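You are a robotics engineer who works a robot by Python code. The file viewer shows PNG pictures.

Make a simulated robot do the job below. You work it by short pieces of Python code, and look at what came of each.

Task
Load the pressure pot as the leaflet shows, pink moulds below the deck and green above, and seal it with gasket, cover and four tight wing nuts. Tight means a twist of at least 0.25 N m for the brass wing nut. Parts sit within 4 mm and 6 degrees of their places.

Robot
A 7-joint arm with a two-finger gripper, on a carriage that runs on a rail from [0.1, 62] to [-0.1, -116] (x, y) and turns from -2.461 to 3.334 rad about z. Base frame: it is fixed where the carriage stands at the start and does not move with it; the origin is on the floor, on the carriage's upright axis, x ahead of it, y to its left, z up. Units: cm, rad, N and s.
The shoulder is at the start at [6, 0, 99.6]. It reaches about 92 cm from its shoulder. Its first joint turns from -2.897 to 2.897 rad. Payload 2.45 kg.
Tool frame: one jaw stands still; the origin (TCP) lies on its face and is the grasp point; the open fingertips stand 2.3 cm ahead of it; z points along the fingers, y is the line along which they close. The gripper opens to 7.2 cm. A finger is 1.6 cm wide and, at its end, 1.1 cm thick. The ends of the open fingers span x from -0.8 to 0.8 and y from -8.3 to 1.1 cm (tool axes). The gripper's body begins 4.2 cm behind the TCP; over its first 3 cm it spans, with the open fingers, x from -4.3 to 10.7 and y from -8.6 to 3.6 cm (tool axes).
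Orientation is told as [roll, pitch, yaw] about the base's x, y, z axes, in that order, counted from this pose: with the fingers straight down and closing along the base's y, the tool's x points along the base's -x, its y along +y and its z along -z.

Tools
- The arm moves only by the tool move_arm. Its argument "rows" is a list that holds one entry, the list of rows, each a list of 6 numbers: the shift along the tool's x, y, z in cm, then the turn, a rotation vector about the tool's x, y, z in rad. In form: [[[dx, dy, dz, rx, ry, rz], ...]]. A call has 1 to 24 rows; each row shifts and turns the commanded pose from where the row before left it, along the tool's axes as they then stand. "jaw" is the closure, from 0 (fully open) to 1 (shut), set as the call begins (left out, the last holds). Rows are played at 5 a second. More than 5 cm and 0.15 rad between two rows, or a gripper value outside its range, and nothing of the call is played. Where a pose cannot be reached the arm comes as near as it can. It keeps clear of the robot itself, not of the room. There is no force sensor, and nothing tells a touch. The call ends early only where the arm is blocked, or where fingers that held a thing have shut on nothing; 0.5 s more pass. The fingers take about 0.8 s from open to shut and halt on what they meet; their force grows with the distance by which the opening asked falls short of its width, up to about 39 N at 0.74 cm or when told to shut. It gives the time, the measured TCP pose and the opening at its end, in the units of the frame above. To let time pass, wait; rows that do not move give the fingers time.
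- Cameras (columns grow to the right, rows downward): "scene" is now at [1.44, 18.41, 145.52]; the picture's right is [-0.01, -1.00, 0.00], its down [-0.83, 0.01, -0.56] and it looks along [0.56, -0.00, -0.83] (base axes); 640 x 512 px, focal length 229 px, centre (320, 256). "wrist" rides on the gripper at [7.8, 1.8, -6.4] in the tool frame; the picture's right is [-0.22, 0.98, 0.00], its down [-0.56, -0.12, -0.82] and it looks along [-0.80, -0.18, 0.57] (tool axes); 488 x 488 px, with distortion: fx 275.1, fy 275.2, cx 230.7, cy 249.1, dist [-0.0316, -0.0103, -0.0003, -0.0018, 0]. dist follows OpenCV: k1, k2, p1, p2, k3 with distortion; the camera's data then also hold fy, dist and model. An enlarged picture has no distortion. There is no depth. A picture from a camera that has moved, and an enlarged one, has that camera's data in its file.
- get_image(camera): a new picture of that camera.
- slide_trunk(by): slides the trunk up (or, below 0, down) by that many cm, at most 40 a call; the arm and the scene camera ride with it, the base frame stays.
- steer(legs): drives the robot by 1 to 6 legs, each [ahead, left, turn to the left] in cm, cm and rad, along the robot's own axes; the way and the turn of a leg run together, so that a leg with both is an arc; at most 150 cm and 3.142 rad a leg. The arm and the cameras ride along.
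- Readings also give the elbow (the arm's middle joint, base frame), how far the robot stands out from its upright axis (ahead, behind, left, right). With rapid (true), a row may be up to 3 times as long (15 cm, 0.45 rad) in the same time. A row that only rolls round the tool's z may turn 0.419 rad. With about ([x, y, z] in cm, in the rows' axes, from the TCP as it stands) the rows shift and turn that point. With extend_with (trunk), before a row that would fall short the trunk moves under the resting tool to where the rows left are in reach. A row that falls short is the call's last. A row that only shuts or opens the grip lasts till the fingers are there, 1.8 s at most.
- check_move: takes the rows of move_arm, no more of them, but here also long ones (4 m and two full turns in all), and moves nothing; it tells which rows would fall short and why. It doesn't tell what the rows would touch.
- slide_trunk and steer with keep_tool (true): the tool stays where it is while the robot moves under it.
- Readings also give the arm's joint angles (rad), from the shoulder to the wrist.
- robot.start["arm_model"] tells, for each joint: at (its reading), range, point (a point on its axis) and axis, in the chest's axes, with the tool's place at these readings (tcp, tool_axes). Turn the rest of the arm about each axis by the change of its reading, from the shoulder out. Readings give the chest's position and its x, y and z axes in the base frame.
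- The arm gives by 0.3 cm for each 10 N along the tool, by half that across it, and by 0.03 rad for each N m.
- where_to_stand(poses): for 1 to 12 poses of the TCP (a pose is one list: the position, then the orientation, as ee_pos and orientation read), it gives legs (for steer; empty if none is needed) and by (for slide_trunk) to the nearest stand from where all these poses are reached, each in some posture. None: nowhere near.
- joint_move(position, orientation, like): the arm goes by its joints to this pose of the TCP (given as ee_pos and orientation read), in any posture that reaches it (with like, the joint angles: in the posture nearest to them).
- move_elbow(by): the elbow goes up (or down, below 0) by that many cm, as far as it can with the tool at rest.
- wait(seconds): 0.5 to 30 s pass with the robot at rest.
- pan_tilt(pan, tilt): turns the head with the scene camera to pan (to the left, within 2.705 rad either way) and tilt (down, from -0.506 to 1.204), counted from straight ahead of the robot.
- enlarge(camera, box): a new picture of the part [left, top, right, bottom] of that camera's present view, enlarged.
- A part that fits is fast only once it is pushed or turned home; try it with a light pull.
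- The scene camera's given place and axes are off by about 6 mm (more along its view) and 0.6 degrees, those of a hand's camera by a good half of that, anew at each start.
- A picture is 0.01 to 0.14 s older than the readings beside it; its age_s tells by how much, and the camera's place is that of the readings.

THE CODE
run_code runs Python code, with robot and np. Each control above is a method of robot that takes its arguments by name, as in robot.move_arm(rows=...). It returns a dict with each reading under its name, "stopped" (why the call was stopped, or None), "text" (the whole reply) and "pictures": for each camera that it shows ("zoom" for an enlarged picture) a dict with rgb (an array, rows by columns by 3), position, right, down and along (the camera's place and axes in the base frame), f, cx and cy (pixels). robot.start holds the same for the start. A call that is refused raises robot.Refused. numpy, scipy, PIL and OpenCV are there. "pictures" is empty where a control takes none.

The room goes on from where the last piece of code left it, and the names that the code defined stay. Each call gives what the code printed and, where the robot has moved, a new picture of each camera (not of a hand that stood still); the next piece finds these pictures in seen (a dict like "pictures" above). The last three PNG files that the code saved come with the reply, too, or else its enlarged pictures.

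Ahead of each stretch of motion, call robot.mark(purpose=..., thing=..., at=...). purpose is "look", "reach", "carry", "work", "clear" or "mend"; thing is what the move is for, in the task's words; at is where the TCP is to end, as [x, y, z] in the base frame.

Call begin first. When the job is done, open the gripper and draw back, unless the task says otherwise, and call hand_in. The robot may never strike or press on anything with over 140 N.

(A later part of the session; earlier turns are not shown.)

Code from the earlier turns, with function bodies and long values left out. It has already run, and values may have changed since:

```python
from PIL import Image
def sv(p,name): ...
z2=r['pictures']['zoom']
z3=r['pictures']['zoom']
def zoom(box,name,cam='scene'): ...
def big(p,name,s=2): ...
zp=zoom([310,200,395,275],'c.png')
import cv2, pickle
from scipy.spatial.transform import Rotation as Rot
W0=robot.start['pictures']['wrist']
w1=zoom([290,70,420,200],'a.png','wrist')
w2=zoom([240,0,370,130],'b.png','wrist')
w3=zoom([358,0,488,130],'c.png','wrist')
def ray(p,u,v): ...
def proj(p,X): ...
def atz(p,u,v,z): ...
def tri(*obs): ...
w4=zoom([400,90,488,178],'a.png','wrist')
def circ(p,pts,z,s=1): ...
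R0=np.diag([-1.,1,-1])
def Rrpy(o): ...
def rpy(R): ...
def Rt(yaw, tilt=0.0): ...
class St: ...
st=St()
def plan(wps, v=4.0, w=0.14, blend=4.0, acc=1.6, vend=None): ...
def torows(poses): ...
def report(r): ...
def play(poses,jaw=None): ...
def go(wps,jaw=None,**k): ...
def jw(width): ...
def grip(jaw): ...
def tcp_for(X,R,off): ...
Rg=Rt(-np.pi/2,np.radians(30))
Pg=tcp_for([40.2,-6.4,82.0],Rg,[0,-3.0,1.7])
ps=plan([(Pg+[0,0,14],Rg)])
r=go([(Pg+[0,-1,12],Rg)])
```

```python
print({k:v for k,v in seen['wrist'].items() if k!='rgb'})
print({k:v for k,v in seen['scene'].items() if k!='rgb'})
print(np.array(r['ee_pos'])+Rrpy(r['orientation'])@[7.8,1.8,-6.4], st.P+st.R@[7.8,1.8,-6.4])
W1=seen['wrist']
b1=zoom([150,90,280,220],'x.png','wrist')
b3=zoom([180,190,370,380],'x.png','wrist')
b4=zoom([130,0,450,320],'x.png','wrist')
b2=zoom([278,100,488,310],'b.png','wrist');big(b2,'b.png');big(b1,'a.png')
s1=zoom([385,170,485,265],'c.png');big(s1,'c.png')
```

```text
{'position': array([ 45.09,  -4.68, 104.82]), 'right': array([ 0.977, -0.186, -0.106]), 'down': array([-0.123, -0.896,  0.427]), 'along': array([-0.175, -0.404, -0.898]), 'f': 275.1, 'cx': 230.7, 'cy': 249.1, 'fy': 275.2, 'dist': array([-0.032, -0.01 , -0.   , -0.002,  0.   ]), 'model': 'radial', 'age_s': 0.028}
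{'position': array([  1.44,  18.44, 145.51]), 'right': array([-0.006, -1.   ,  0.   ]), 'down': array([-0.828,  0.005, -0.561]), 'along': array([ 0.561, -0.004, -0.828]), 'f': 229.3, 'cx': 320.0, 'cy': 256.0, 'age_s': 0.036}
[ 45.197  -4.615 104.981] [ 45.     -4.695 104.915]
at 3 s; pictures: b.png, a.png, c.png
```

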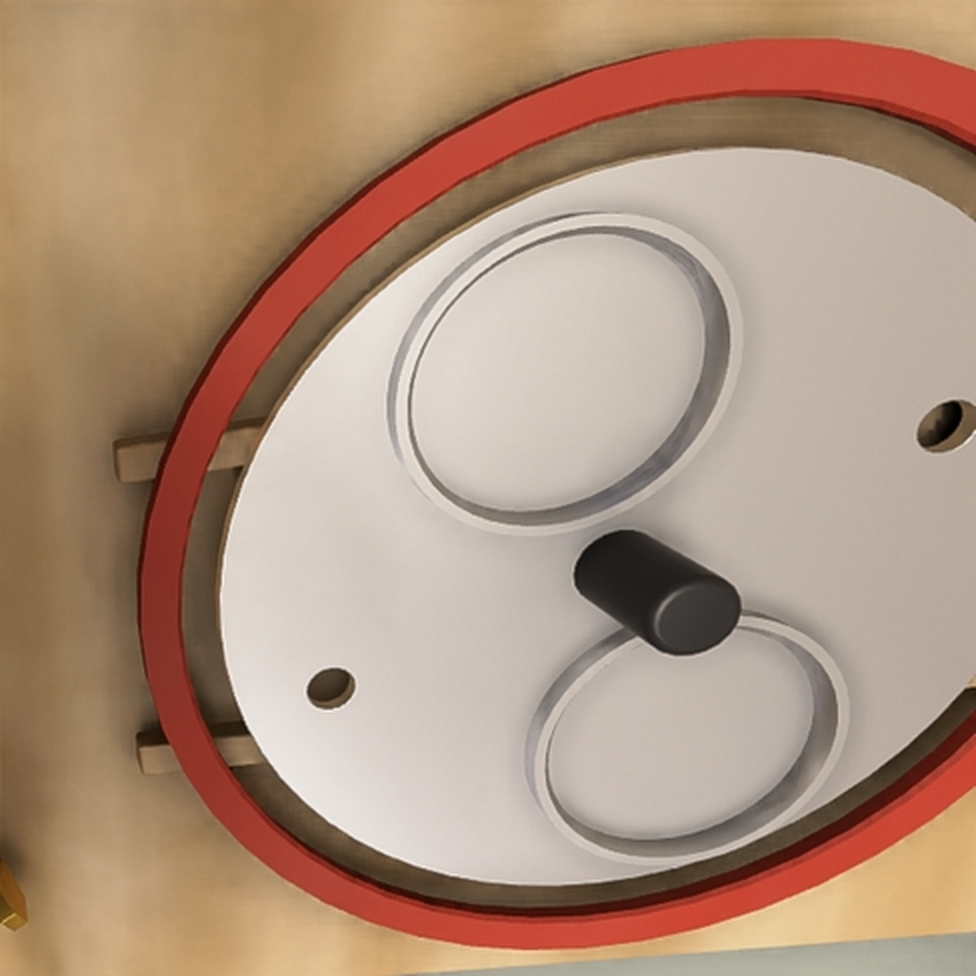

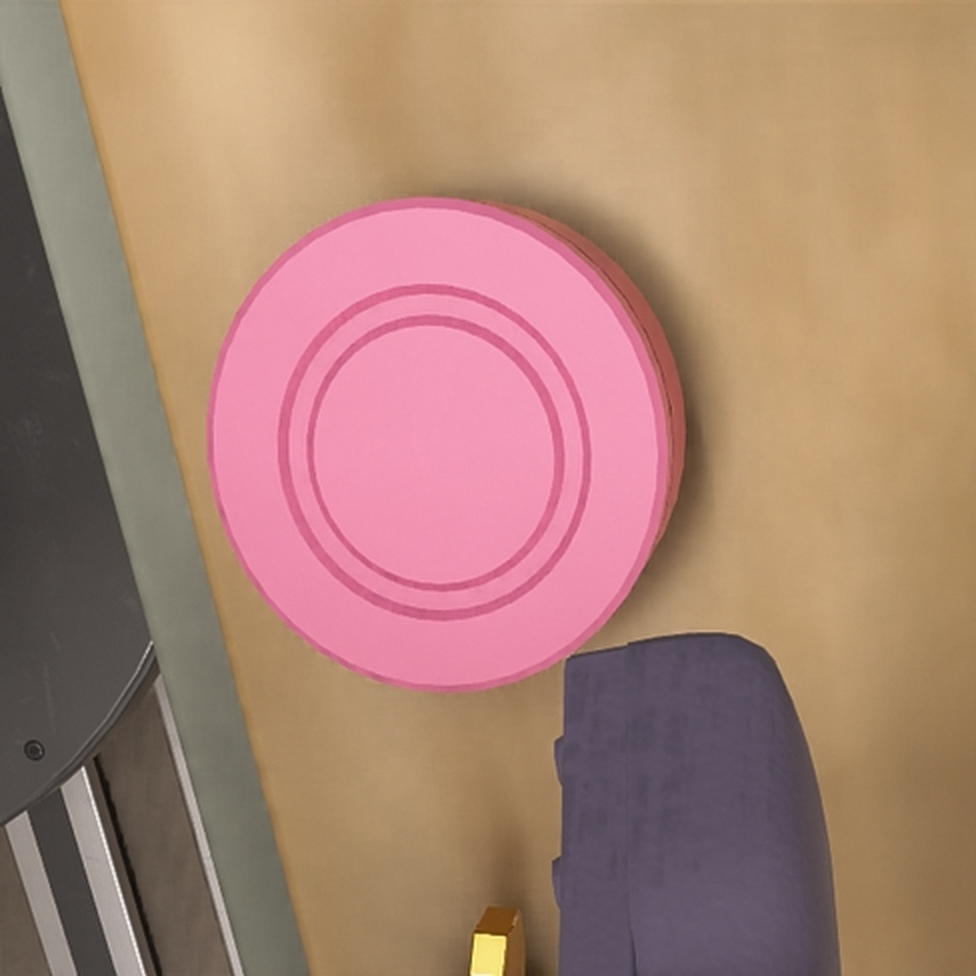

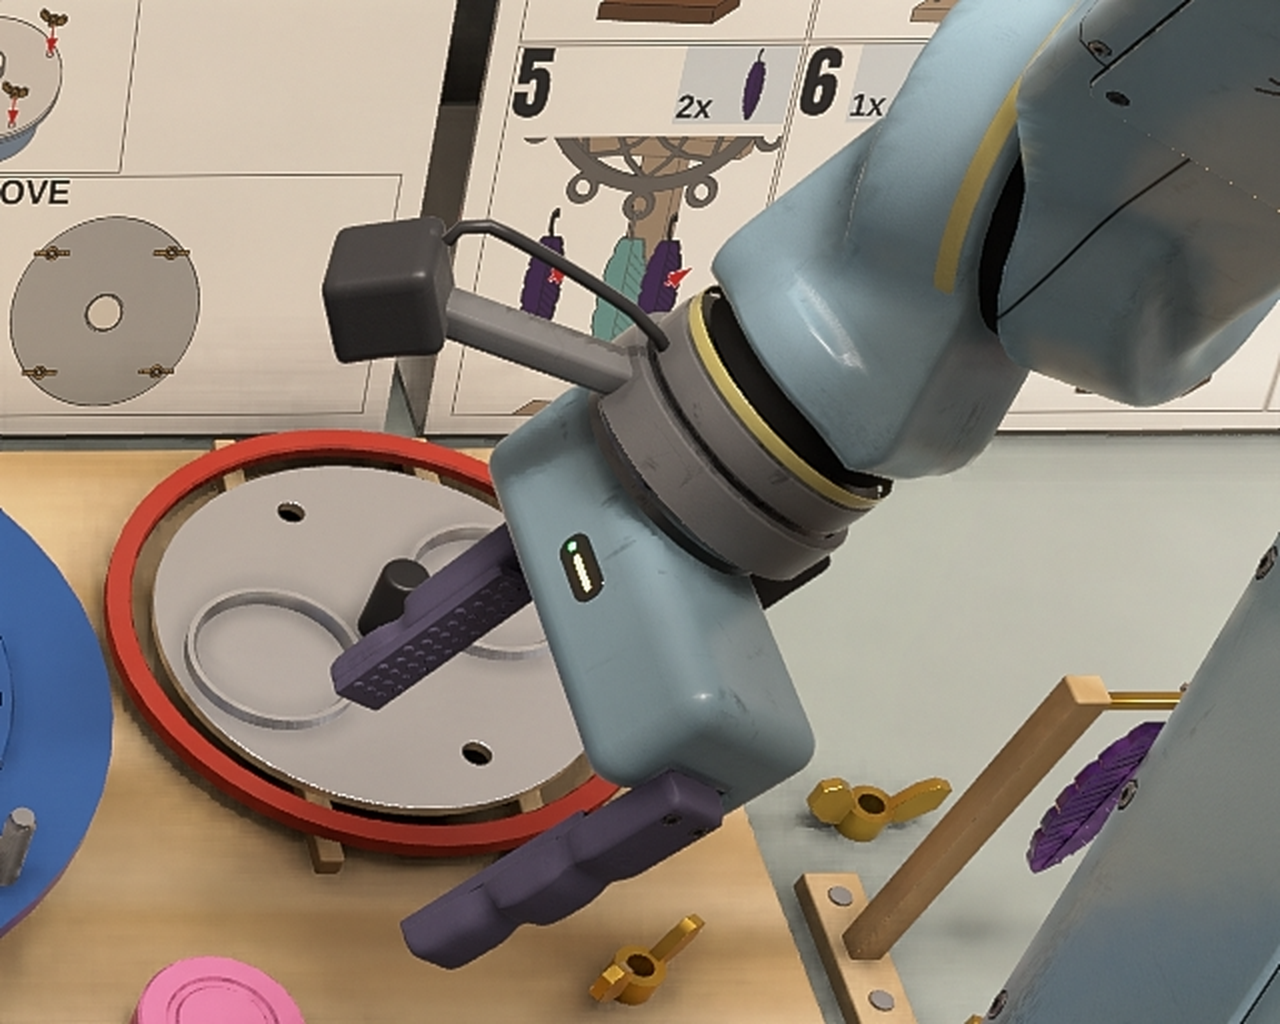

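```python
from PIL import ImageDraw
def overlay(p,curves,name,s=2,crop=None):
    im=Image.fromarray(p['rgb'].astype('uint8'));im=im.resize((im.width*s,im.height*s),Image.LANCZOS);d=ImageDraw.Draw(im)
    cols=['#00ff00','#ffff00','#00ffff','#ff00ff','#ffffff','#ff8000']
    for i,c in enumerate(curves):
        uv=proj(p,c)*s
        if len(uv)==1:
            u,v=uv[0];d.line([(u-6,v),(u+6,v)],fill=cols[i%6]);d.line([(u,v-6),(u,v+6)],fill=cols[i%6])
        else: d.line([tuple(x) for x in uv],fill=cols[i%6],width=1)
    if crop: im=im.crop(crop)
    im.save(name)
def cir(c,r,n=72):
    a=np.linspace(0,2*np.pi,n+1);return np.c_[c[0]+r*np.cos(a),c[1]+r*np.sin(a),np.full(n+1,c[2])]
def boxc(x0,x1,y0,y1,z0,z1):
    return np.array([[x0,y0,z0],[x1,y0,z0],[x1,y1,z0],[x0,y1,z0],[x0,y0,z0],[x0,y0,z1],[x1,y0,z1],[x1,y0,z0],[x1,y0,z1],[x1,y1,z1],[x1,y1,z0],[x1,y1,z1],[x0,y1,z1],[x0,y1,z0],[x0,y1,z1],[x0,y0,z1]],float)
def T(c,P=None,R=None): return np.atleast_2d(c)@(st.R if R is None else R).T+(st.P if P is None else P)
overlay(s1,[T(boxc(-.8,.8,0,1.1,2.3,-4.2)),T(boxc(-.8,.8,-7.2,-8.3,2.3,-4.2)),T(boxc(-2.1,2.1,-8.0,2.6,-4.2,-7.5)),T(cir([0,0,-7.5],3.6)),T(cir([0,0,-10.5],3.6)),T([7.8,1.8,-6.4])],'a.png')
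overlay(W1,[T(boxc(-.8,.8,0,1.1,2.3,-4.2)),T(boxc(-.8,.8,-7.2,-8.3,2.3,-4.2)),T(boxc(-2.1,2.1,-8.0,2.6,-4.2,-7.5))],'b.png')
print('hole near',tri((b2,331/2,688/2),(w1,404/2,385/2)))
print('hole far',tri((b2,947/2,426/2),(w1,508/2,731/2)))
print('knob top',tri((b2,697/2,614/2),(w1,492/2,637/2)))
print('pink',tri((b1,435/2,452/2),(w3,586/2,286/2)))
```

```text
hole near (array([ 51.93, -17.15,  80.38]), [0.11, 0.11])
hole far (array([ 62.87, -13.15,  80.43]), [0.13, 0.13])
knob top (array([ 57.41, -15.09,  83.14]), [0.16, 0.16])
pink (array([40.37, -6.02, 81.71]), [0.07, 0.07])
at 3 s; pictures: a.png, b.png
```

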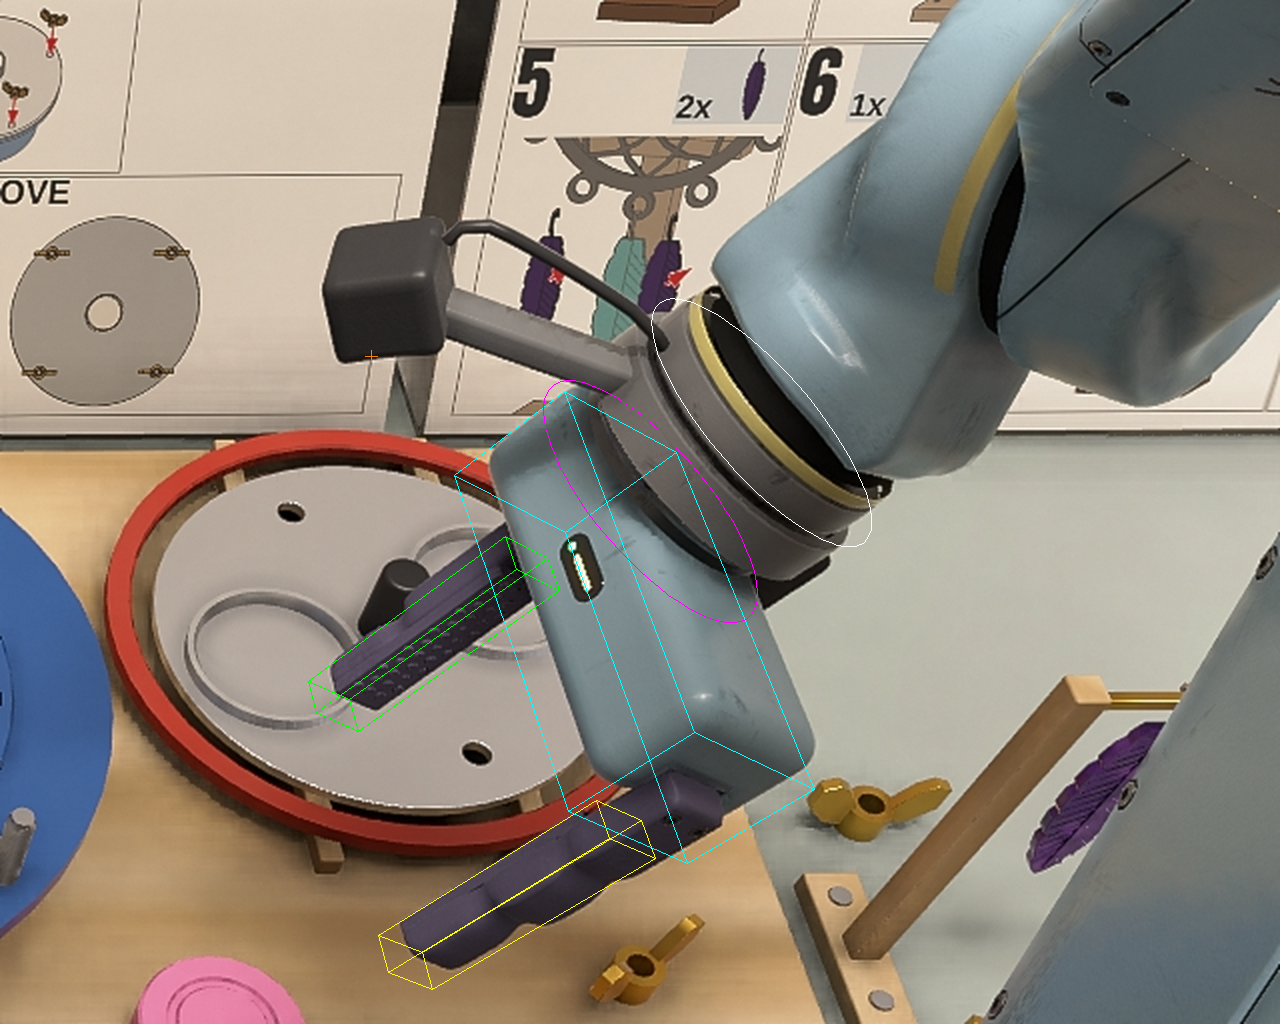

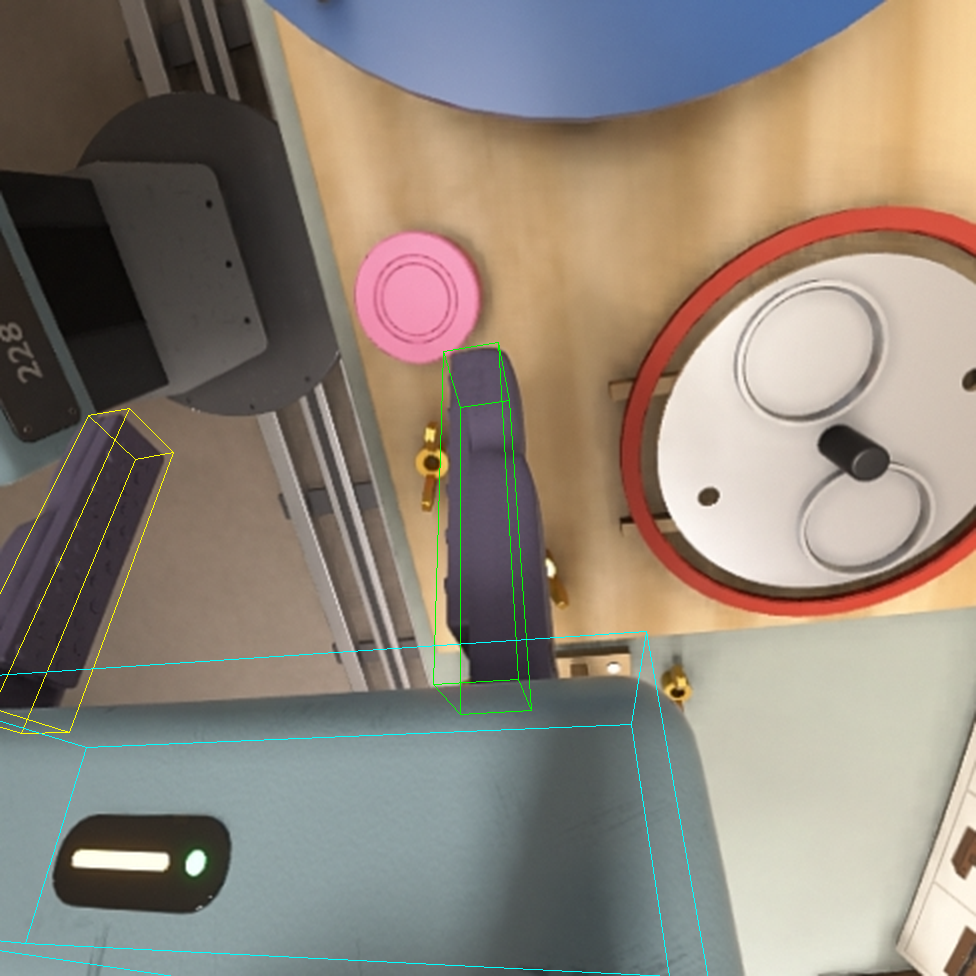

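```python
fa=zoom([0,195,150,360],'a.png','wrist');big(fa,'a.png')
fb=zoom([170,165,330,345],'b.png','wrist');big(fb,'b.png')
big(b3,'c.png')
AM=robot.start['arm_model']
def fk(q,chest):
    R=np.eye(3);t=np.zeros(3)
    for i in range(7):
        a=np.array(AM['axis'][i]);a=a/np.linalg.norm(a);p=np.array(AM['point'][i])
        Q=Rot.from_rotvec(a*(q[i]-AM['at'][i])).as_matrix()
        t=t+R@(p-Q@p);R=R@Q
    return R@AM['tcp']+t+chest, R@np.array(AM['tool_axes']).T
for rr in (robot.start,st.last):
    p_,R_=fk(rr['joint angles'],rr['chest position']);print(p_,rpy(R_),rr['ee_pos'],rr['orientation'])
def CM(p): return np.stack([p['right'],p['down'],p['along']],1)
print(Rrpy(robot.start['orientation']).T@CM(W0));print(Rrpy(st.last['orientation']).T@CM(W1))
```

```text
[ 31.627 -32.133 117.606] [-0.001 -0.    -0.   ] [31.52, -32.14, 117.73] [0.001, 0.0, 0.001]
[43.33  -8.182 95.26 ] [ 0.002  0.523 -1.568] [43.42, -8.16, 95.53] [0.002, 0.525, -1.568]
[[-0.219 -0.56  -0.799]
 [ 0.976 -0.125 -0.179]
 [ 0.    -0.819  0.574]]
[[-0.216 -0.56  -0.799]
 [ 0.976 -0.124 -0.177]
 [-0.    -0.819  0.574]]
at 3 s; pictures: a.png, b.png, c.png
```

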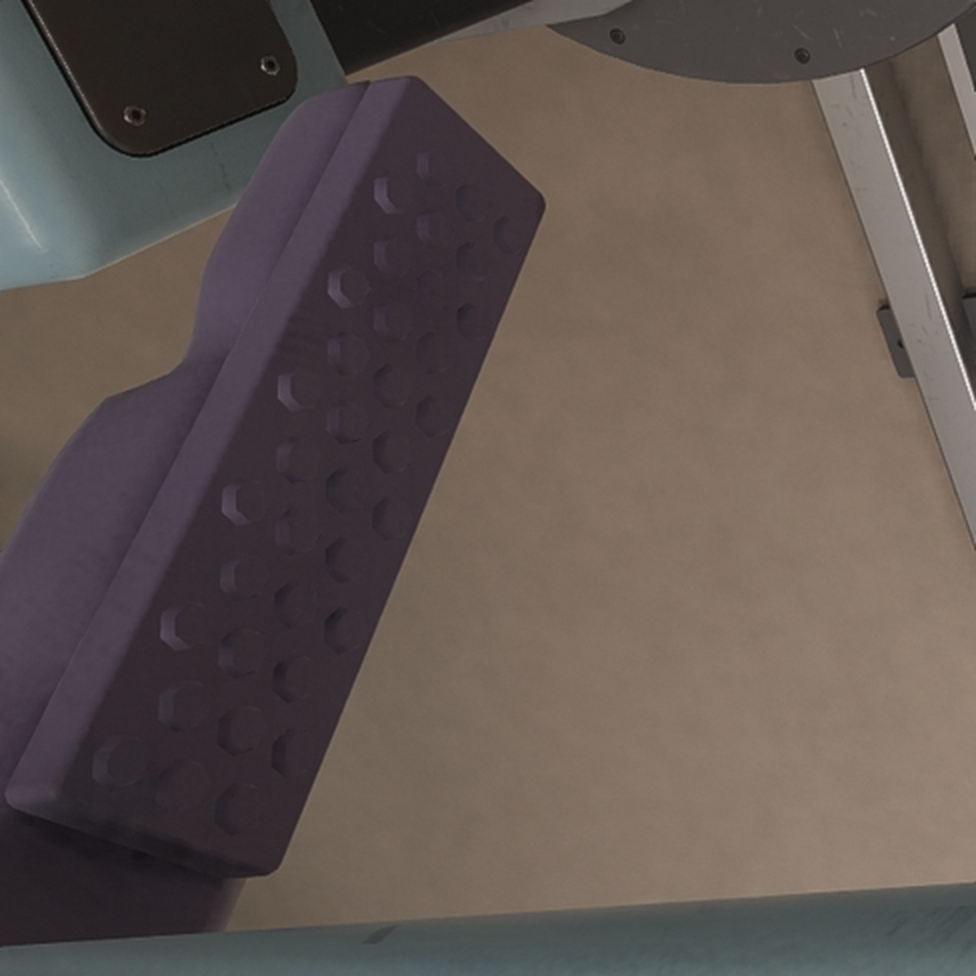

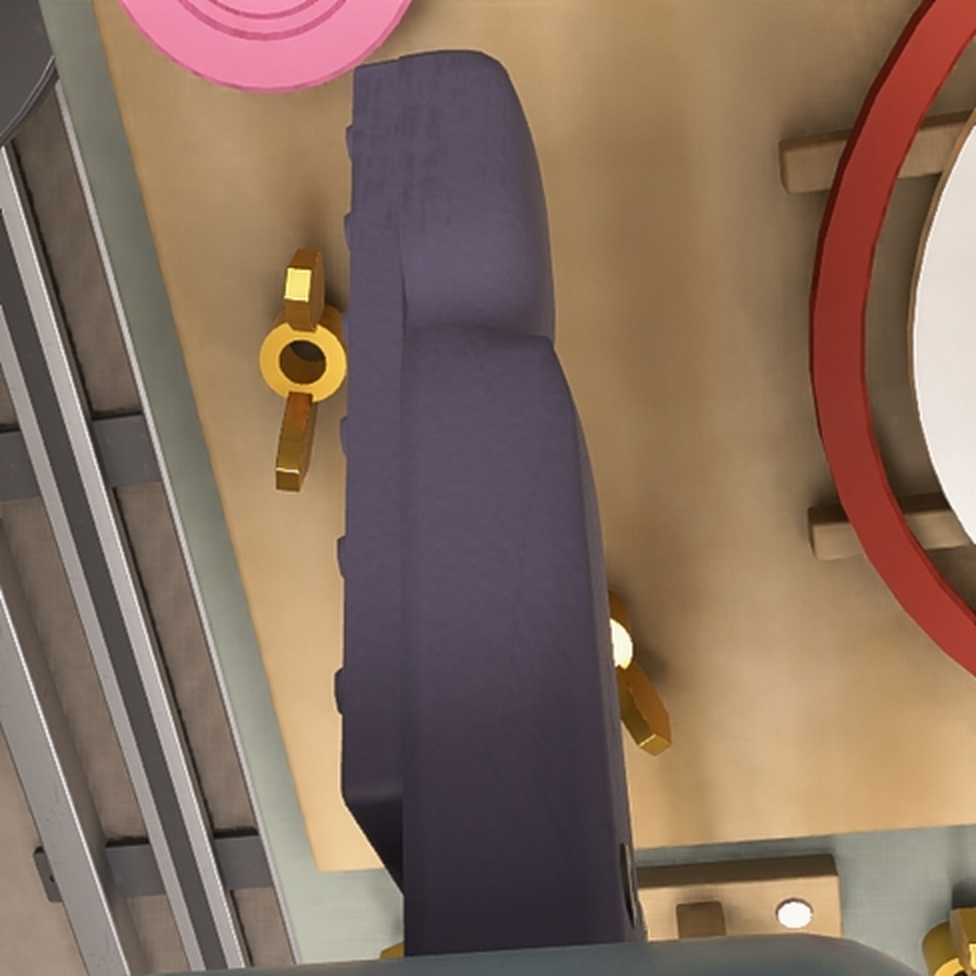

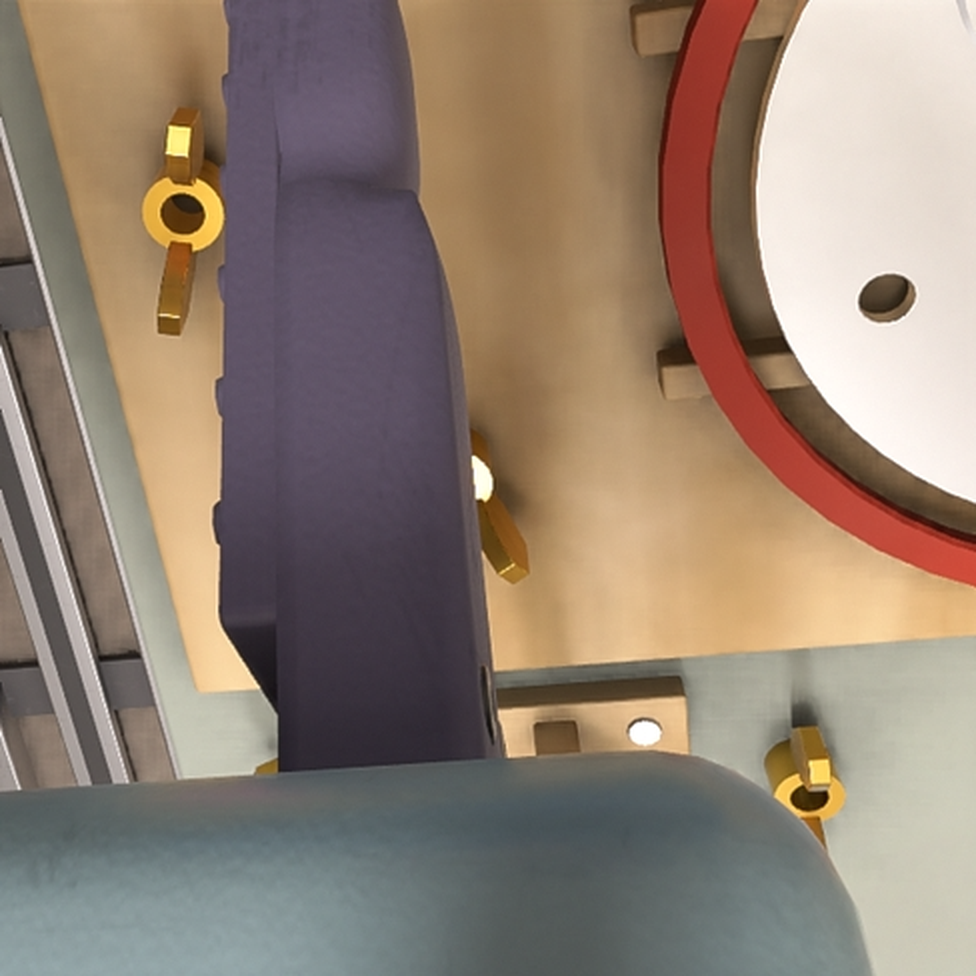

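```python
from scipy import ndimage
MT=np.array([7.8,1.8,-6.4]); MR=Rot.from_matrix([Rrpy(robot.start['orientation']).T@CM(W0),Rrpy(st.last['orientation']).T@CM(W1)]).mean().as_matrix()
def E(r): return cv2.Rodrigues(np.array(r,float))[0]
def LG(R): return cv2.Rodrigues(R)[0].ravel()
class BA:
    def __init__(s): s.v={};s.pr={};s.terms={};s.stops={}
    def var(s,n,x,sig=None):
        s.v[n]=np.atleast_1d(np.array(x,float)).copy()
        s.pr[n]=(s.v[n].copy(),np.broadcast_to(np.array(5. if sig is None else sig,float),s.v[n].shape).copy())
    def solve(s,it=6,show=2.0):
        class Rec(dict):
            def __getitem__(q,k): q.used.add(k);return dict.__getitem__(q,k)
        names=list(s.v);off=dict(zip(names,np.r_[0,np.cumsum([len(s.v[n]) for n in names])]));N=sum(len(s.v[n]) for n in names)
        for _ in range(it):
            H=np.zeros((N,N));g=np.zeros(N);V=Rec(s.v);out={}
            for n in names:
                i=np.arange(len(s.v[n]))+off[n];m,sg=s.pr[n];H[i,i]+=1/sg**2;g[i]+=(s.v[n]-m)/sg**2
            for tn,f in s.terms.items():
                V.used=set();r0=np.atleast_1d(f(V));idx=[];J=[]
                for n in list(V.used):
                    for j in range(len(s.v[n])):
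                        s.v[n][j]+=1e-5;J.append((f(s.v)-r0)/1e-5);s.v[n][j]-=1e-5;idx.append(off[n]+j)
                J=np.array(J).T;w=1/np.maximum(1,np.abs(r0)/2.5)
                H[np.ix_(idx,idx)]+=J.T@(J*w[:,None]);g[idx]+=J.T@(r0*w);out[tn]=r0
            d=np.linalg.solve(H,-g)
            for n in names: s.v[n]+=d[off[n]:off[n]+len(s.v[n])]
            if np.abs(d).max()<2e-3: break
        sd=np.sqrt(np.diag(np.linalg.inv(H)));s.sd={n:sd[off[n]:off[n]+len(s.v[n])] for n in names};s.out=out
        bad={k:round(float(np.abs(r).max() if len(r)<20 else np.linalg.norm(r)/2),1) for k,r in out.items()}
        print('large residuals',{k:v for k,v in bad.items() if v>show})
    def show(s,*ns):
        for n in ns: print(n,s.v[n],'+-',s.sd[n])
ba=BA()
ba.var('sc',np.zeros(6),[.35,.35,.6,.007,.007,.007]);ba.var('wm',np.zeros(6),[.25,.2,.25,.004,.004,.004]);ba.var('nm',np.zeros(6),[.03]*3+[.001]*3);ba.var('d0',np.zeros(6),[.1]*3+[.002]*3)
def key(p): return tuple(np.round(p['position'],2))
def addstop(wp,rr,P,R,free=True):
    n='T%d'%len(ba.stops)
    if key(wp) in ba.stops: return ba.stops[key(wp)][0]
    Pm=np.array(rr['ee_pos']);Rm=Rrpy(rr['orientation']);ba.stops[key(wp)]=(n,Pm,Rm);ba.var(n,np.zeros(6),[1]*3+[.1]*3)
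    P=P.copy();R=R.copy();C=Rot.from_matrix(CM(wp)).as_matrix()
    def f(V):
        p=Pm+V[n][:3];Q=E(V[n][3:])@Rm
        r=[V[n][:3]/.08,V[n][3:]/.001,(p+Q@(MT+V['nm'][:3])-wp['position'])/.05,LG(Q@E(V['nm'][3:])@MR@C.T)/.001]
        if free: r+=[(p-P-V['d0'][:3])/.07,(LG(Q@R.T)-V['d0'][3:])/.003]
        return np.concatenate(r)
    ba.terms[n]=f;return n
def toolpose(V,wp):
    n,Pm,Rm=ba.stops[key(wp)];return Pm+V[n][:3],E(V[n][3:])@Rm
def cam(V,p,tool=False):
    if tool: return MT+V['wm'][:3],E(V['wm'][3:])@MR
    if key(p) in ba.stops:
        P,R=toolpose(V,p);return P+R@(MT+V['wm'][:3]),R@E(V['wm'][3:])@MR
    assert p['position'][2]>125 or p['position'][0]<20,'unregistered wrist stop'
    C=CM(p);return p['position']+C@V['sc'][:3],C@E(V['sc'][3:])
def cor(p,tool=False):
    o,C=cam(ba.v,p,tool);q=dict(p);q.update(position=o,right=C[:,0],down=C[:,1],along=C[:,2]);return q
def nrm(p,uv):
    uv=np.atleast_2d(np.array(uv,float))
    if 'dist' in p:
        K=np.array([[p['f'],0,p['cx']],[0,p['fy'],p['cy']],[0,0,1]]);return cv2.undistortPoints(uv[:,None],K,np.array(p['dist'],float))[:,0]
    return (uv-[p['cx'],p['cy']])/p['f']
def pname(p): return [k for k,v in globals().items() if v is p and k not in('p','_')][0]
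def obs(n,p,u,v,s=2,sig=.7,fn=None,tool=False):
    xy=nrm(p,[u/s,v/s])[0]
    if fn is None:
        if n not in ba.v: ba.var(n,atz(cor(p),u/s,v/s,82),30)
        fn=lambda V:V[n][:3]
    def f(V):
        o,C=cam(V,p,tool);c=C.T@(np.array(fn(V))-o);return (c[:2]/c[2]-xy)*p['f']/sig
    ba.terms[n+'@'+pname(p)]=f
for n,l in dict(dh1=[(z3,346,242,1),(w1,404,385,2),(b2,331,688,2)],dh2=[(z3,254,123,1),(w1,508,731,2),(b2,947,426,2)],
   knob=[(z3,310,154,1),(w1,492,637,2),(b2,697,614,2)],bc1=[(z3,544,451,1),(w2,326,181,2),(b3,199,691,2)],bc2=[(z3,411,91,1),(w1,27,893,2)],
   nB=[(z3,426,347,1),(w2,637,535,2)],nD=[(z3,583,407,1),(w2,180,413,2)],nA=[(z3,338,405,1),(w3,171,293,2),(fb,303,362,2)],nC=[(s1,871,804,2),(b3,810,796,2)],
   pink=[(z3,219,375,1),(w3,586,286,2),(b1,435,452,2)],scr=[(s1,840,896,2),(b3,645,731,2)],scr2=[(s1,881,1000,2),(w2,248,571,2)],stFRt=[(zp,901,141,2),(w4,962,760,2)]).items():
    for p,u,v,s in l: obs(n,p,u,v,s)
ba.var('pad',[.75,.8,2.27,-2.3,.03],[.15,.15,.04,.3,.02]) # half width tip, base, z tip, z base, face inset
obs('m1',fa,414,72,fn=lambda V:[V['pad'][0],-7.2-V['pad'][4],V['pad'][2]],tool=True,sig=1.5)
obs('m2',fa,548,199,fn=lambda V:[-V['pad'][0],-7.2-V['pad'][4],V['pad'][2]],tool=True,sig=1.5)
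obs('m3',fa,50,805,fn=lambda V:[V['pad'][1],-7.2-V['pad'][4],V['pad'][3]],tool=True,sig=3)
obs('m4',fa,274,880,fn=lambda V:[-V['pad'][1],-7.2-V['pad'][4],V['pad'][3]],tool=True,sig=2)
obs('f1',fb,355,66,fn=lambda V:[V['pad'][0],V['pad'][4],V['pad'][2]],tool=True,sig=1.5)
obs('f3',fb,341,800,fn=lambda V:[V['pad'][1],V['pad'][4],V['pad'][3]],tool=True,sig=2)
ba.solve();ba.show(*[n for n in ba.v])
```

```text
Traceback (most recent call last):
  File "code12", line 83, in <module>
    ba.solve();ba.show(*[n for n in ba.v])
    ~~~~~~~~^^
  File "code12", line 19, in solve
    V.used=set();r0=np.atleast_1d(f(V));idx=[];J=[]
                                  ~^^^
  File "code12", line 69, in f
    o,C=cam(V,p,tool);c=C.T@(np.array(fn(V))-o);return (c[:2]/c[2]-xy)*p['f']/sig
        ~~~^^^^^^^^^^
  File "code12", line 53, in cam
    assert p['position'][2]>125 or p['position'][0]<20,'unregistered wrist stop'
           ^^^^^^^^^^^^^^^^^^^^^^^^^^^^^^^^^^^^^^^^^^^
AssertionError: unregistered wrist stop
at 3 s; pictures: none, as the robot has not moved
```

```python
addstop(W0,robot.start,np.array(robot.start['ee_pos']),Rrpy([0,0,0]));addstop(W1,st.last,st.P,st.R)
ba.solve();ba.show(*[n for n in ba.v])
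```

```text
large residuals {}
sc [ 0.11   0.125 -0.003 -0.005 -0.008 -0.001] +- [0.208 0.205 0.183 0.002 0.003 0.003]
wm [-0.353 -0.066  0.485 -0.001  0.001  0.   ] +- [0.042 0.037 0.054 0.001 0.002 0.002]
nm [-0.013 -0.027  0.025 -0.     0.    -0.   ] +- [0.026 0.026 0.027 0.001 0.001 0.001]
d0 [ 0.081 -0.028 -0.042  0.001 -0.001  0.001] +- [0.051 0.051 0.052 0.001 0.001 0.001]
dh1 [ 51.906 -17.121  80.163] +- [0.056 0.051 0.122]
dh2 [ 62.784 -13.165  80.164] +- [0.082 0.06  0.139]
knob [ 57.368 -15.083  82.871] +- [0.065 0.054 0.12 ]
bc1 [ 36.757 -26.085  78.737] +- [0.054 0.058 0.118]
bc2 [ 66.982 -26.05   79.03 ] +- [0.137 0.075 0.177]
nB [ 43.603 -20.25   79.987] +- [0.058 0.052 0.129]
nD [ 39.664 -29.223  79.183] +- [0.064 0.058 0.146]
nA [ 39.292 -13.631  80.058] +- [0.046 0.052 0.107]
nC [ 50.477 -30.206  79.112] +- [0.079 0.112 0.158]
pink [40.475 -6.086 81.646] +- [0.046 0.05  0.105]
scr [ 46.953 -28.16   78.868] +- [0.068 0.097 0.148]
scr2 [ 42.959 -28.132  78.933] +- [0.066 0.057 0.145]
stFRt [55.759  1.651 91.15 ] +- [0.074 0.076 0.113]
pad [ 0.755  0.771  2.272 -3.153  0.043] +- [0.016 0.021 0.039 0.049 0.018]
T0 [ 0.054 -0.093 -0.069 -0.    -0.    -0.001] +- [0.041 0.041 0.041 0.001 0.001 0.001]
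T1 [-0.072 -0.067 -0.093 -0.    -0.     0.   ] +- [0.041 0.041 0.041 0.001 0.001 0.001]
at 3 s; pictures: none, as the robot has not moved
```

```python
def edges(p,c,r,ch=(1,1,1),pol=0,w=4,a0=0,a1=360,n=90,thr=4,tool=False,curve=None):
    # subpixel edge points near a horizontal circle; pol=+1: channel rises outward
    q=cor(p,tool);img=ndimage.gaussian_filter(p['rgb'].astype(float)@np.array(ch,float)/np.abs(ch).sum(),.7)
    a=np.radians(np.linspace(a0,a1,n,endpoint=False))
    pt=lambda a,r:proj(q,(curve or (lambda X:X))(np.c_[c[0]+r*np.cos(a),c[1]+r*np.sin(a),np.full(len(a),c[2])]))
    uv=pt(a,r);tg=pt(a+1e-3,r)-uv;nr=np.c_[tg[:,1],-tg[:,0]];nr/=np.linalg.norm(nr,axis=1)[:,None];nr*=np.sign(((pt(a,r*1.01)-uv)*nr).sum(1))[:,None]
    ts=np.arange(-w,w+.01,.2);out=[];H,Wd=img.shape
    for x,d in zip(uv,nr):
        if not(w+2<x[0]<Wd-w-2 and w+2<x[1]<H-w-2): continue
        s=x+ts[:,None]*d-.5;g=np.gradient(ndimage.map_coordinates(img,[s[:,1],s[:,0]],order=3,prefilter=False),.2)
        g=g*pol if pol else np.abs(g);i=g.argmax()
        if g[i]>thr and 0<i<len(ts)-1: out.append(x+ts[i]*d)
    return np.array(out)
def ransac(p,uv,z,tol=.8):
    q=cor(p);P=np.array([atz(q,u,v,z)[:2] for u,v in uv]);sc=np.linalg.norm(np.r_[P.mean(0),z]-q['position'])/p['f'];rng=np.random.default_rng(0);best=None
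    def fit(Q):
        c=np.linalg.lstsq(np.c_[2*Q,np.ones(len(Q))],(Q**2).sum(1),rcond=None)[0];return c[:2],np.sqrt(max(c[2]+c[0]**2+c[1]**2,0))
    for _ in range(200):
        c,r=fit(P[rng.choice(len(P),4,replace=False)]);m=np.abs(np.linalg.norm(P-c,axis=1)-r)<tol*sc
        if best is None or m.sum()>best.sum(): best=m
    c,r=fit(P[best]);return uv[best],c,r
DBG={}
def cobs(n,p,init=None,fn=None,tol=.8,sig=.35,add=True,**k):
    if fn is None:
        if n not in ba.v: ba.var(n,init,5)
        fn=lambda V:V[n]
    c=np.array(fn(ba.v));uv=edges(p,c[:3],c[3],**k);n0=len(uv)
    if n0<6: print(n,'no edges');return
    uv,cc,rr=ransac(p,uv,c[2],tol);print(n,pname(p),len(uv),'/',n0,cc,round(rr,3));DBG.setdefault(id(p),{})[n]=uv
    xy=np.c_[nrm(p,uv),np.ones(len(uv))]
    def f(V):
        o,C=cam(V,p);c=np.array(fn(V));d=xy@C.T;t=(c[2]-o[2])/d[:,2];X=o+d*t[:,None]
        return (np.linalg.norm(X[:,:2]-c[:2],axis=1)-c[3])/t*p['f']/sig*np.sqrt(4/len(xy))
    if add: ba.terms[n+'@'+pname(p)]=f
    return cc,rr
def dbg(p,name,s=2):
    im=Image.fromarray(p['rgb'].astype('uint8'));im=im.resize((im.width*s,im.height*s),Image.LANCZOS);d=ImageDraw.Draw(im)
    for uv in DBG.get(id(p),{}).values():
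        for u,v in uv*s: d.ellipse([u-1.5,v-1.5,u+.5,v+.5],fill='#00ff00')
    im.save(name)
q=cor(zp)
print([atz(q,u/2,v/2,91.15) for u,v in [(299,146),(901,141),(311,628),(984,624)]])
print('base',tri((q,881/2,222/2),(cor(w4),864/2,650/2)))
print(' inner',circ(q,[(271,440),(590,192),(955,470),(630,724)],88.8,2))
print('ring L',circ(q,[(335,590),(410,567),(480,592),(521,660),(510,700)],80.0,2))
print('ring R',circ(q,[(675,718),(634,650),(660,595),(735,566),(820,595),(856,650)],80.0,2))
print('mould',circ(cor(b1),[(208,430),(430,197),(672,470),(445,692)],81.6,2))
for n,(u,v) in dict(p1=(82,375),g1=(204,374),g2=(325,373)).items(): print(n,atz(cor(z2),u,v,81.65))
for n,(u,v) in dict(stFLt=(299,146),stNLt=(311,628),stNRt=(984,624)).items():
    ba.var(n,atz(q,u/2,v/2,91.15),[3,3,1]);obs(n,zp,u,v)
```

```text
[array([55.66 , 16.142, 91.15 ]), array([55.724,  1.659, 91.15 ]), array([41.271, 16.156, 91.15 ]), array([41.299,  1.693, 91.15 ])]
base (array([55.71,  1.67, 88.45]), [0.05, 0.05])
 inner (array([48.36,  8.93]), np.float64(7.99), np.float64(0.03))
ring L (array([48.54, 13.2 ]), np.float64(2.86), np.float64(0.04))
ring R (array([48.58,  4.53]), np.float64(2.84), np.float64(0.04))
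mould (array([40.49, -6.14]), np.float64(2.51), np.float64(0.01))
p1 [40.748 39.845 81.65 ]
g1 [40.785 32.354 81.65 ]
g2 [40.823 24.927 81.65 ]
at 3 s; pictures: none, as the robot has not moved
```

```python
def mark(pu,th,at): robot.mark(purpose=pu,thing=th,at=[round(float(x),2) for x in at])
Rg=Rt(-np.pi/2,np.radians(22));X=np.array([40.48,-6.11,80.7])
Pg=tcp_for(X,Rg,[0,-2.62,1.6])-ba.v['d0'][:3]
mark('reach','pink mould',Pg)
go([(Pg+[.3,0,3],Rg),(Pg+[.2,0,.8],Rg,1.5),(Pg,Rg,1.)],jaw=jw(6.2))
r=grip(1)
```

```text
t 4.9 stop None pos [43.05, -6.74, 82.25] err [ 0.031 -0.059  0.025] rot err [ 0.003 -0.002  0.004] w 6.23 q [0.419, 0.656, 0.089, 2.238, 0.555, 0.567, 0.415] chest [0.01, 0.0, 99.48]
t 5.9 stop None pos [43.02, -6.73, 82.27] err [ 0.001 -0.049  0.045] rot err [ 0.003 -0.002  0.004] w 4.84 q [0.419, 0.654, 0.089, 2.238, 0.555, 0.567, 0.415] chest [-0.01, 0.0, 99.48]
at 6 s; pictures: scene, wrist
```

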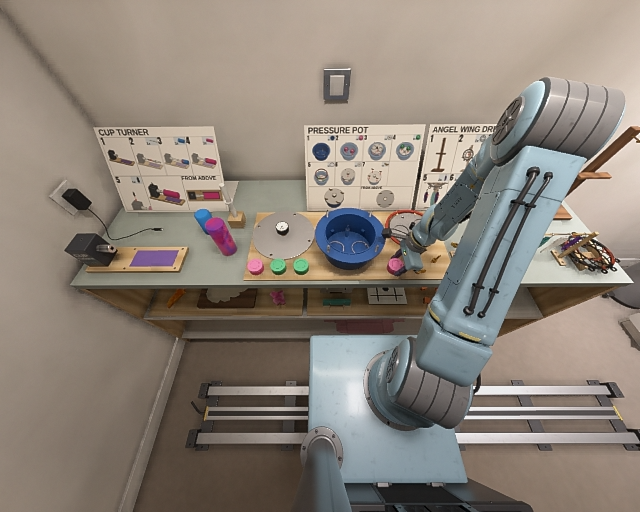

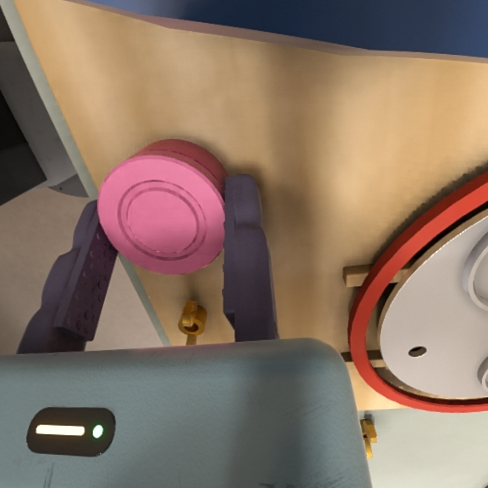

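```python
def stop(free=True):
    w=robot.get_image(camera='wrist')['pictures']['wrist'];addstop(w,st.last,st.P,st.R,free);return w
W2=stop()
c1=zoom([70,120,290,345],'x.png','wrist');big(c1,'a.png')
c2=zoom([300,250,488,450],'x.png','wrist');big(c2,'b.png')
s2=zoom([360,215,460,295],'x.png');big(s2,'c.png')
```

```text
at 6 s; pictures: b.png, x.png, c.png
```

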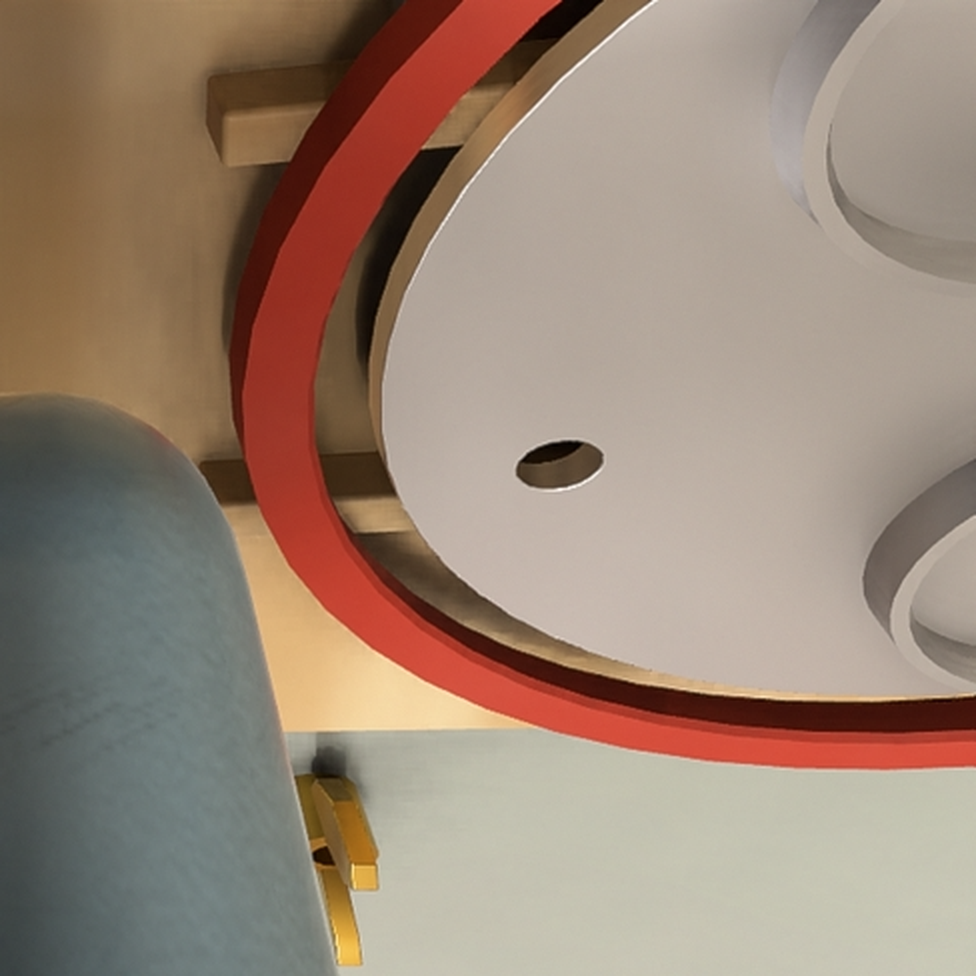

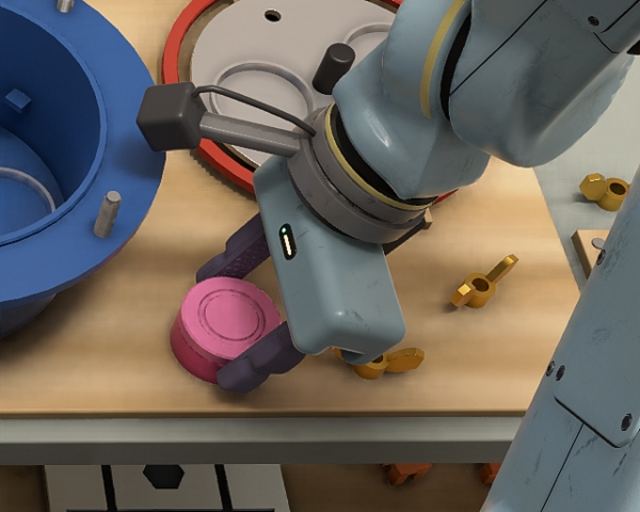

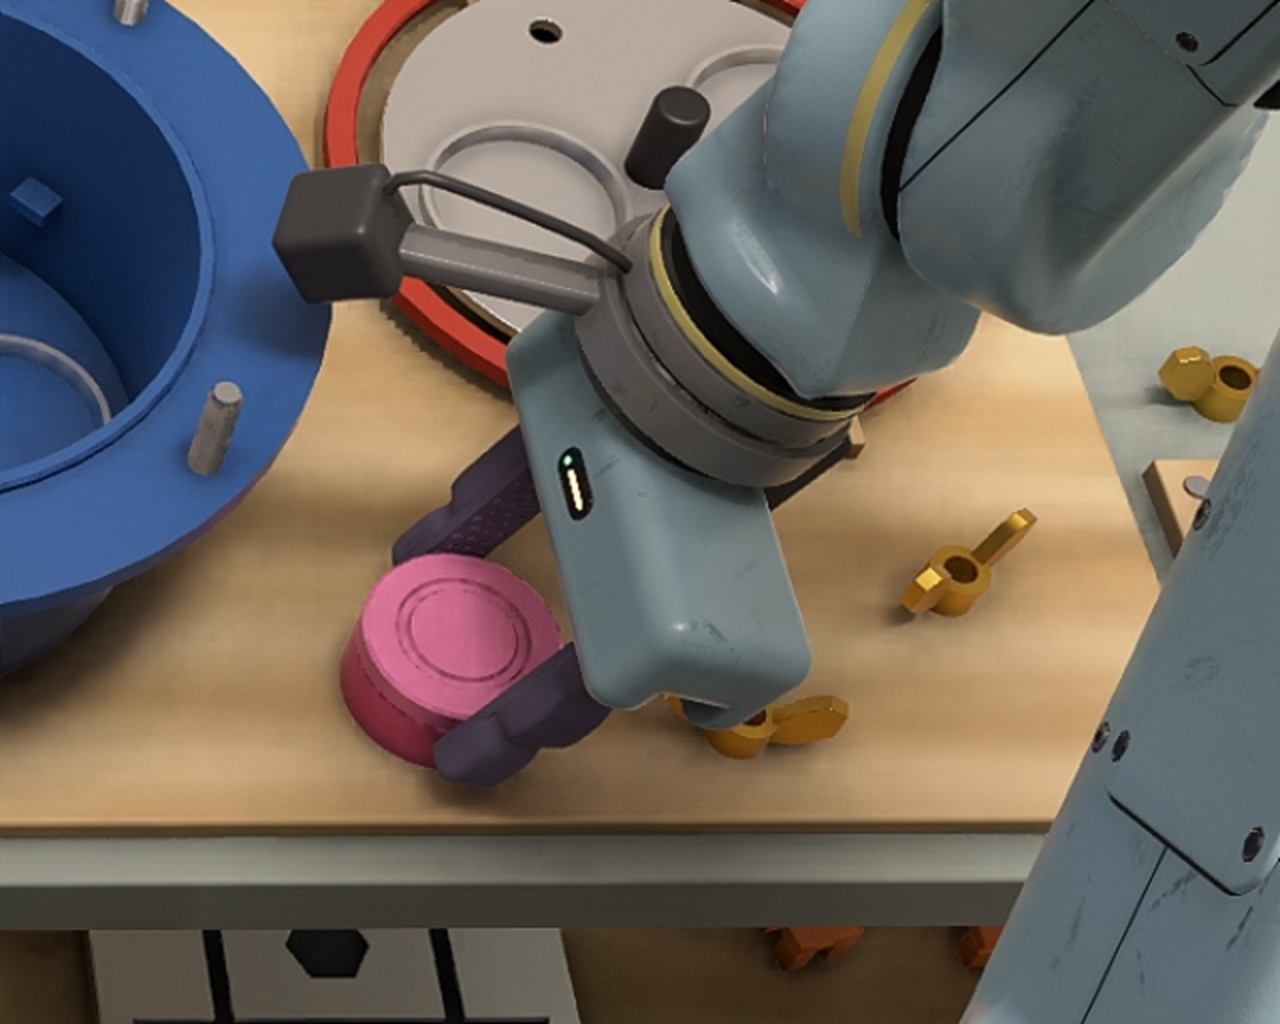

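```python
def zoom(box,cam='wrist'): return robot.enlarge(camera=cam,box=box)['pictures']['zoom']
obs('dh1',c2,560,465)
ba.var('mr',[81.63,2.5],[1,.1]);ba.var('pk0',[40.49,-6.12]);ba.var('pk1',[40.65,-6.12])
cobs('pk0',b1,fn=lambda V:np.r_[V['pk0'],V['mr']],ch=(0,0,1),pol=-1,w=5)
cobs('pk0',w3,fn=lambda V:np.r_[V['pk0'],V['mr']],ch=(0,0,1),pol=-1,w=5)
cobs('pk1',c1,fn=lambda V:np.r_[V['pk1'],V['mr']],ch=(1,0,1),pol=-1,w=10)
ba.var('gk',[57.3,-15.15,80.2,9.1,8.3]);ba.var('dk',[57.35,-15.15,80.16,7.55])
for p in (b2,w1,c2,z3):
    cobs('gko',p,fn=lambda V:V['gk'][:4],ch=(1,-.6,-.4),pol=-1,w=8,add=False)
    cobs('gki',p,fn=lambda V:V['gk'][[0,1,2,4]],ch=(1,-.6,-.4),pol=1,w=8,add=False)
    cobs('dk',p,ch=(0,0,1),pol=-1,w=8)
ba.solve();ba.show('sc','wm','d0','mr','pk0','pk1','dk','dh1','dh2','stFRt')
dbg(c1,'a.png');dbg(b1,'b.png');dbg(b2,'c.png')
```

```text
pk0 b1 61 / 84 [40.508 -6.131] 2.466
pk0 w3 90 / 90 [40.506 -6.16 ] 2.486
pk1 c1 63 / 79 [40.561 -6.137] 2.49
gko b2 54 / 54 [ 57.431 -15.221] 9.405
gki b2 68 / 68 [ 57.383 -15.184] 8.509
dk b2 70 / 70 [ 57.349 -15.164] 7.685
gko w1 67 / 79 [ 57.527 -15.074] 9.369
gki w1 90 / 90 [ 57.446 -15.112] 8.5
dk w1 87 / 89 [ 57.393 -15.136] 7.689
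gko c2 6 / 6 [ 57.428 -15.174] 9.538
gki c2 18 / 18 [ 57.286 -15.125] 8.508
dk c2 12 / 17 [ 57.407 -14.884] 7.916
gko z3 74 / 90 [ 57.467 -15.2  ] 9.388
gki z3 88 / 90 [ 57.413 -15.167] 8.515
dk z3 86 / 88 [ 57.326 -15.117] 7.719
large residuals {}
sc [ 0.205  0.014  0.028 -0.005 -0.01   0.003] +- [0.18  0.166 0.148 0.002 0.002 0.002]
wm [-0.404 -0.049  0.443 -0.001  0.005  0.003] +- [0.035 0.033 0.052 0.001 0.001 0.002]
d0 [ 0.09  -0.051 -0.036  0.001 -0.001  0.001] +- [0.044 0.044 0.045 0.001 0.001 0.001]
mr [81.564  2.48 ] +- [0.07  0.005]
pk0 [40.465 -6.095] +- [0.037 0.041]
pk1 [40.685 -6.22 ] +- [0.039 0.042]
dk [ 57.334 -15.155  80.035   7.694] +- [0.044 0.045 0.076 0.012]
dh1 [ 51.857 -17.122  80.038] +- [0.042 0.045 0.077]
dh2 [ 62.786 -13.183  80.031] +- [0.065 0.055 0.097]
stFRt [55.743  1.603 91.122] +- [0.063 0.063 0.081]
at 6 s; pictures: a.png, b.png, c.png
```

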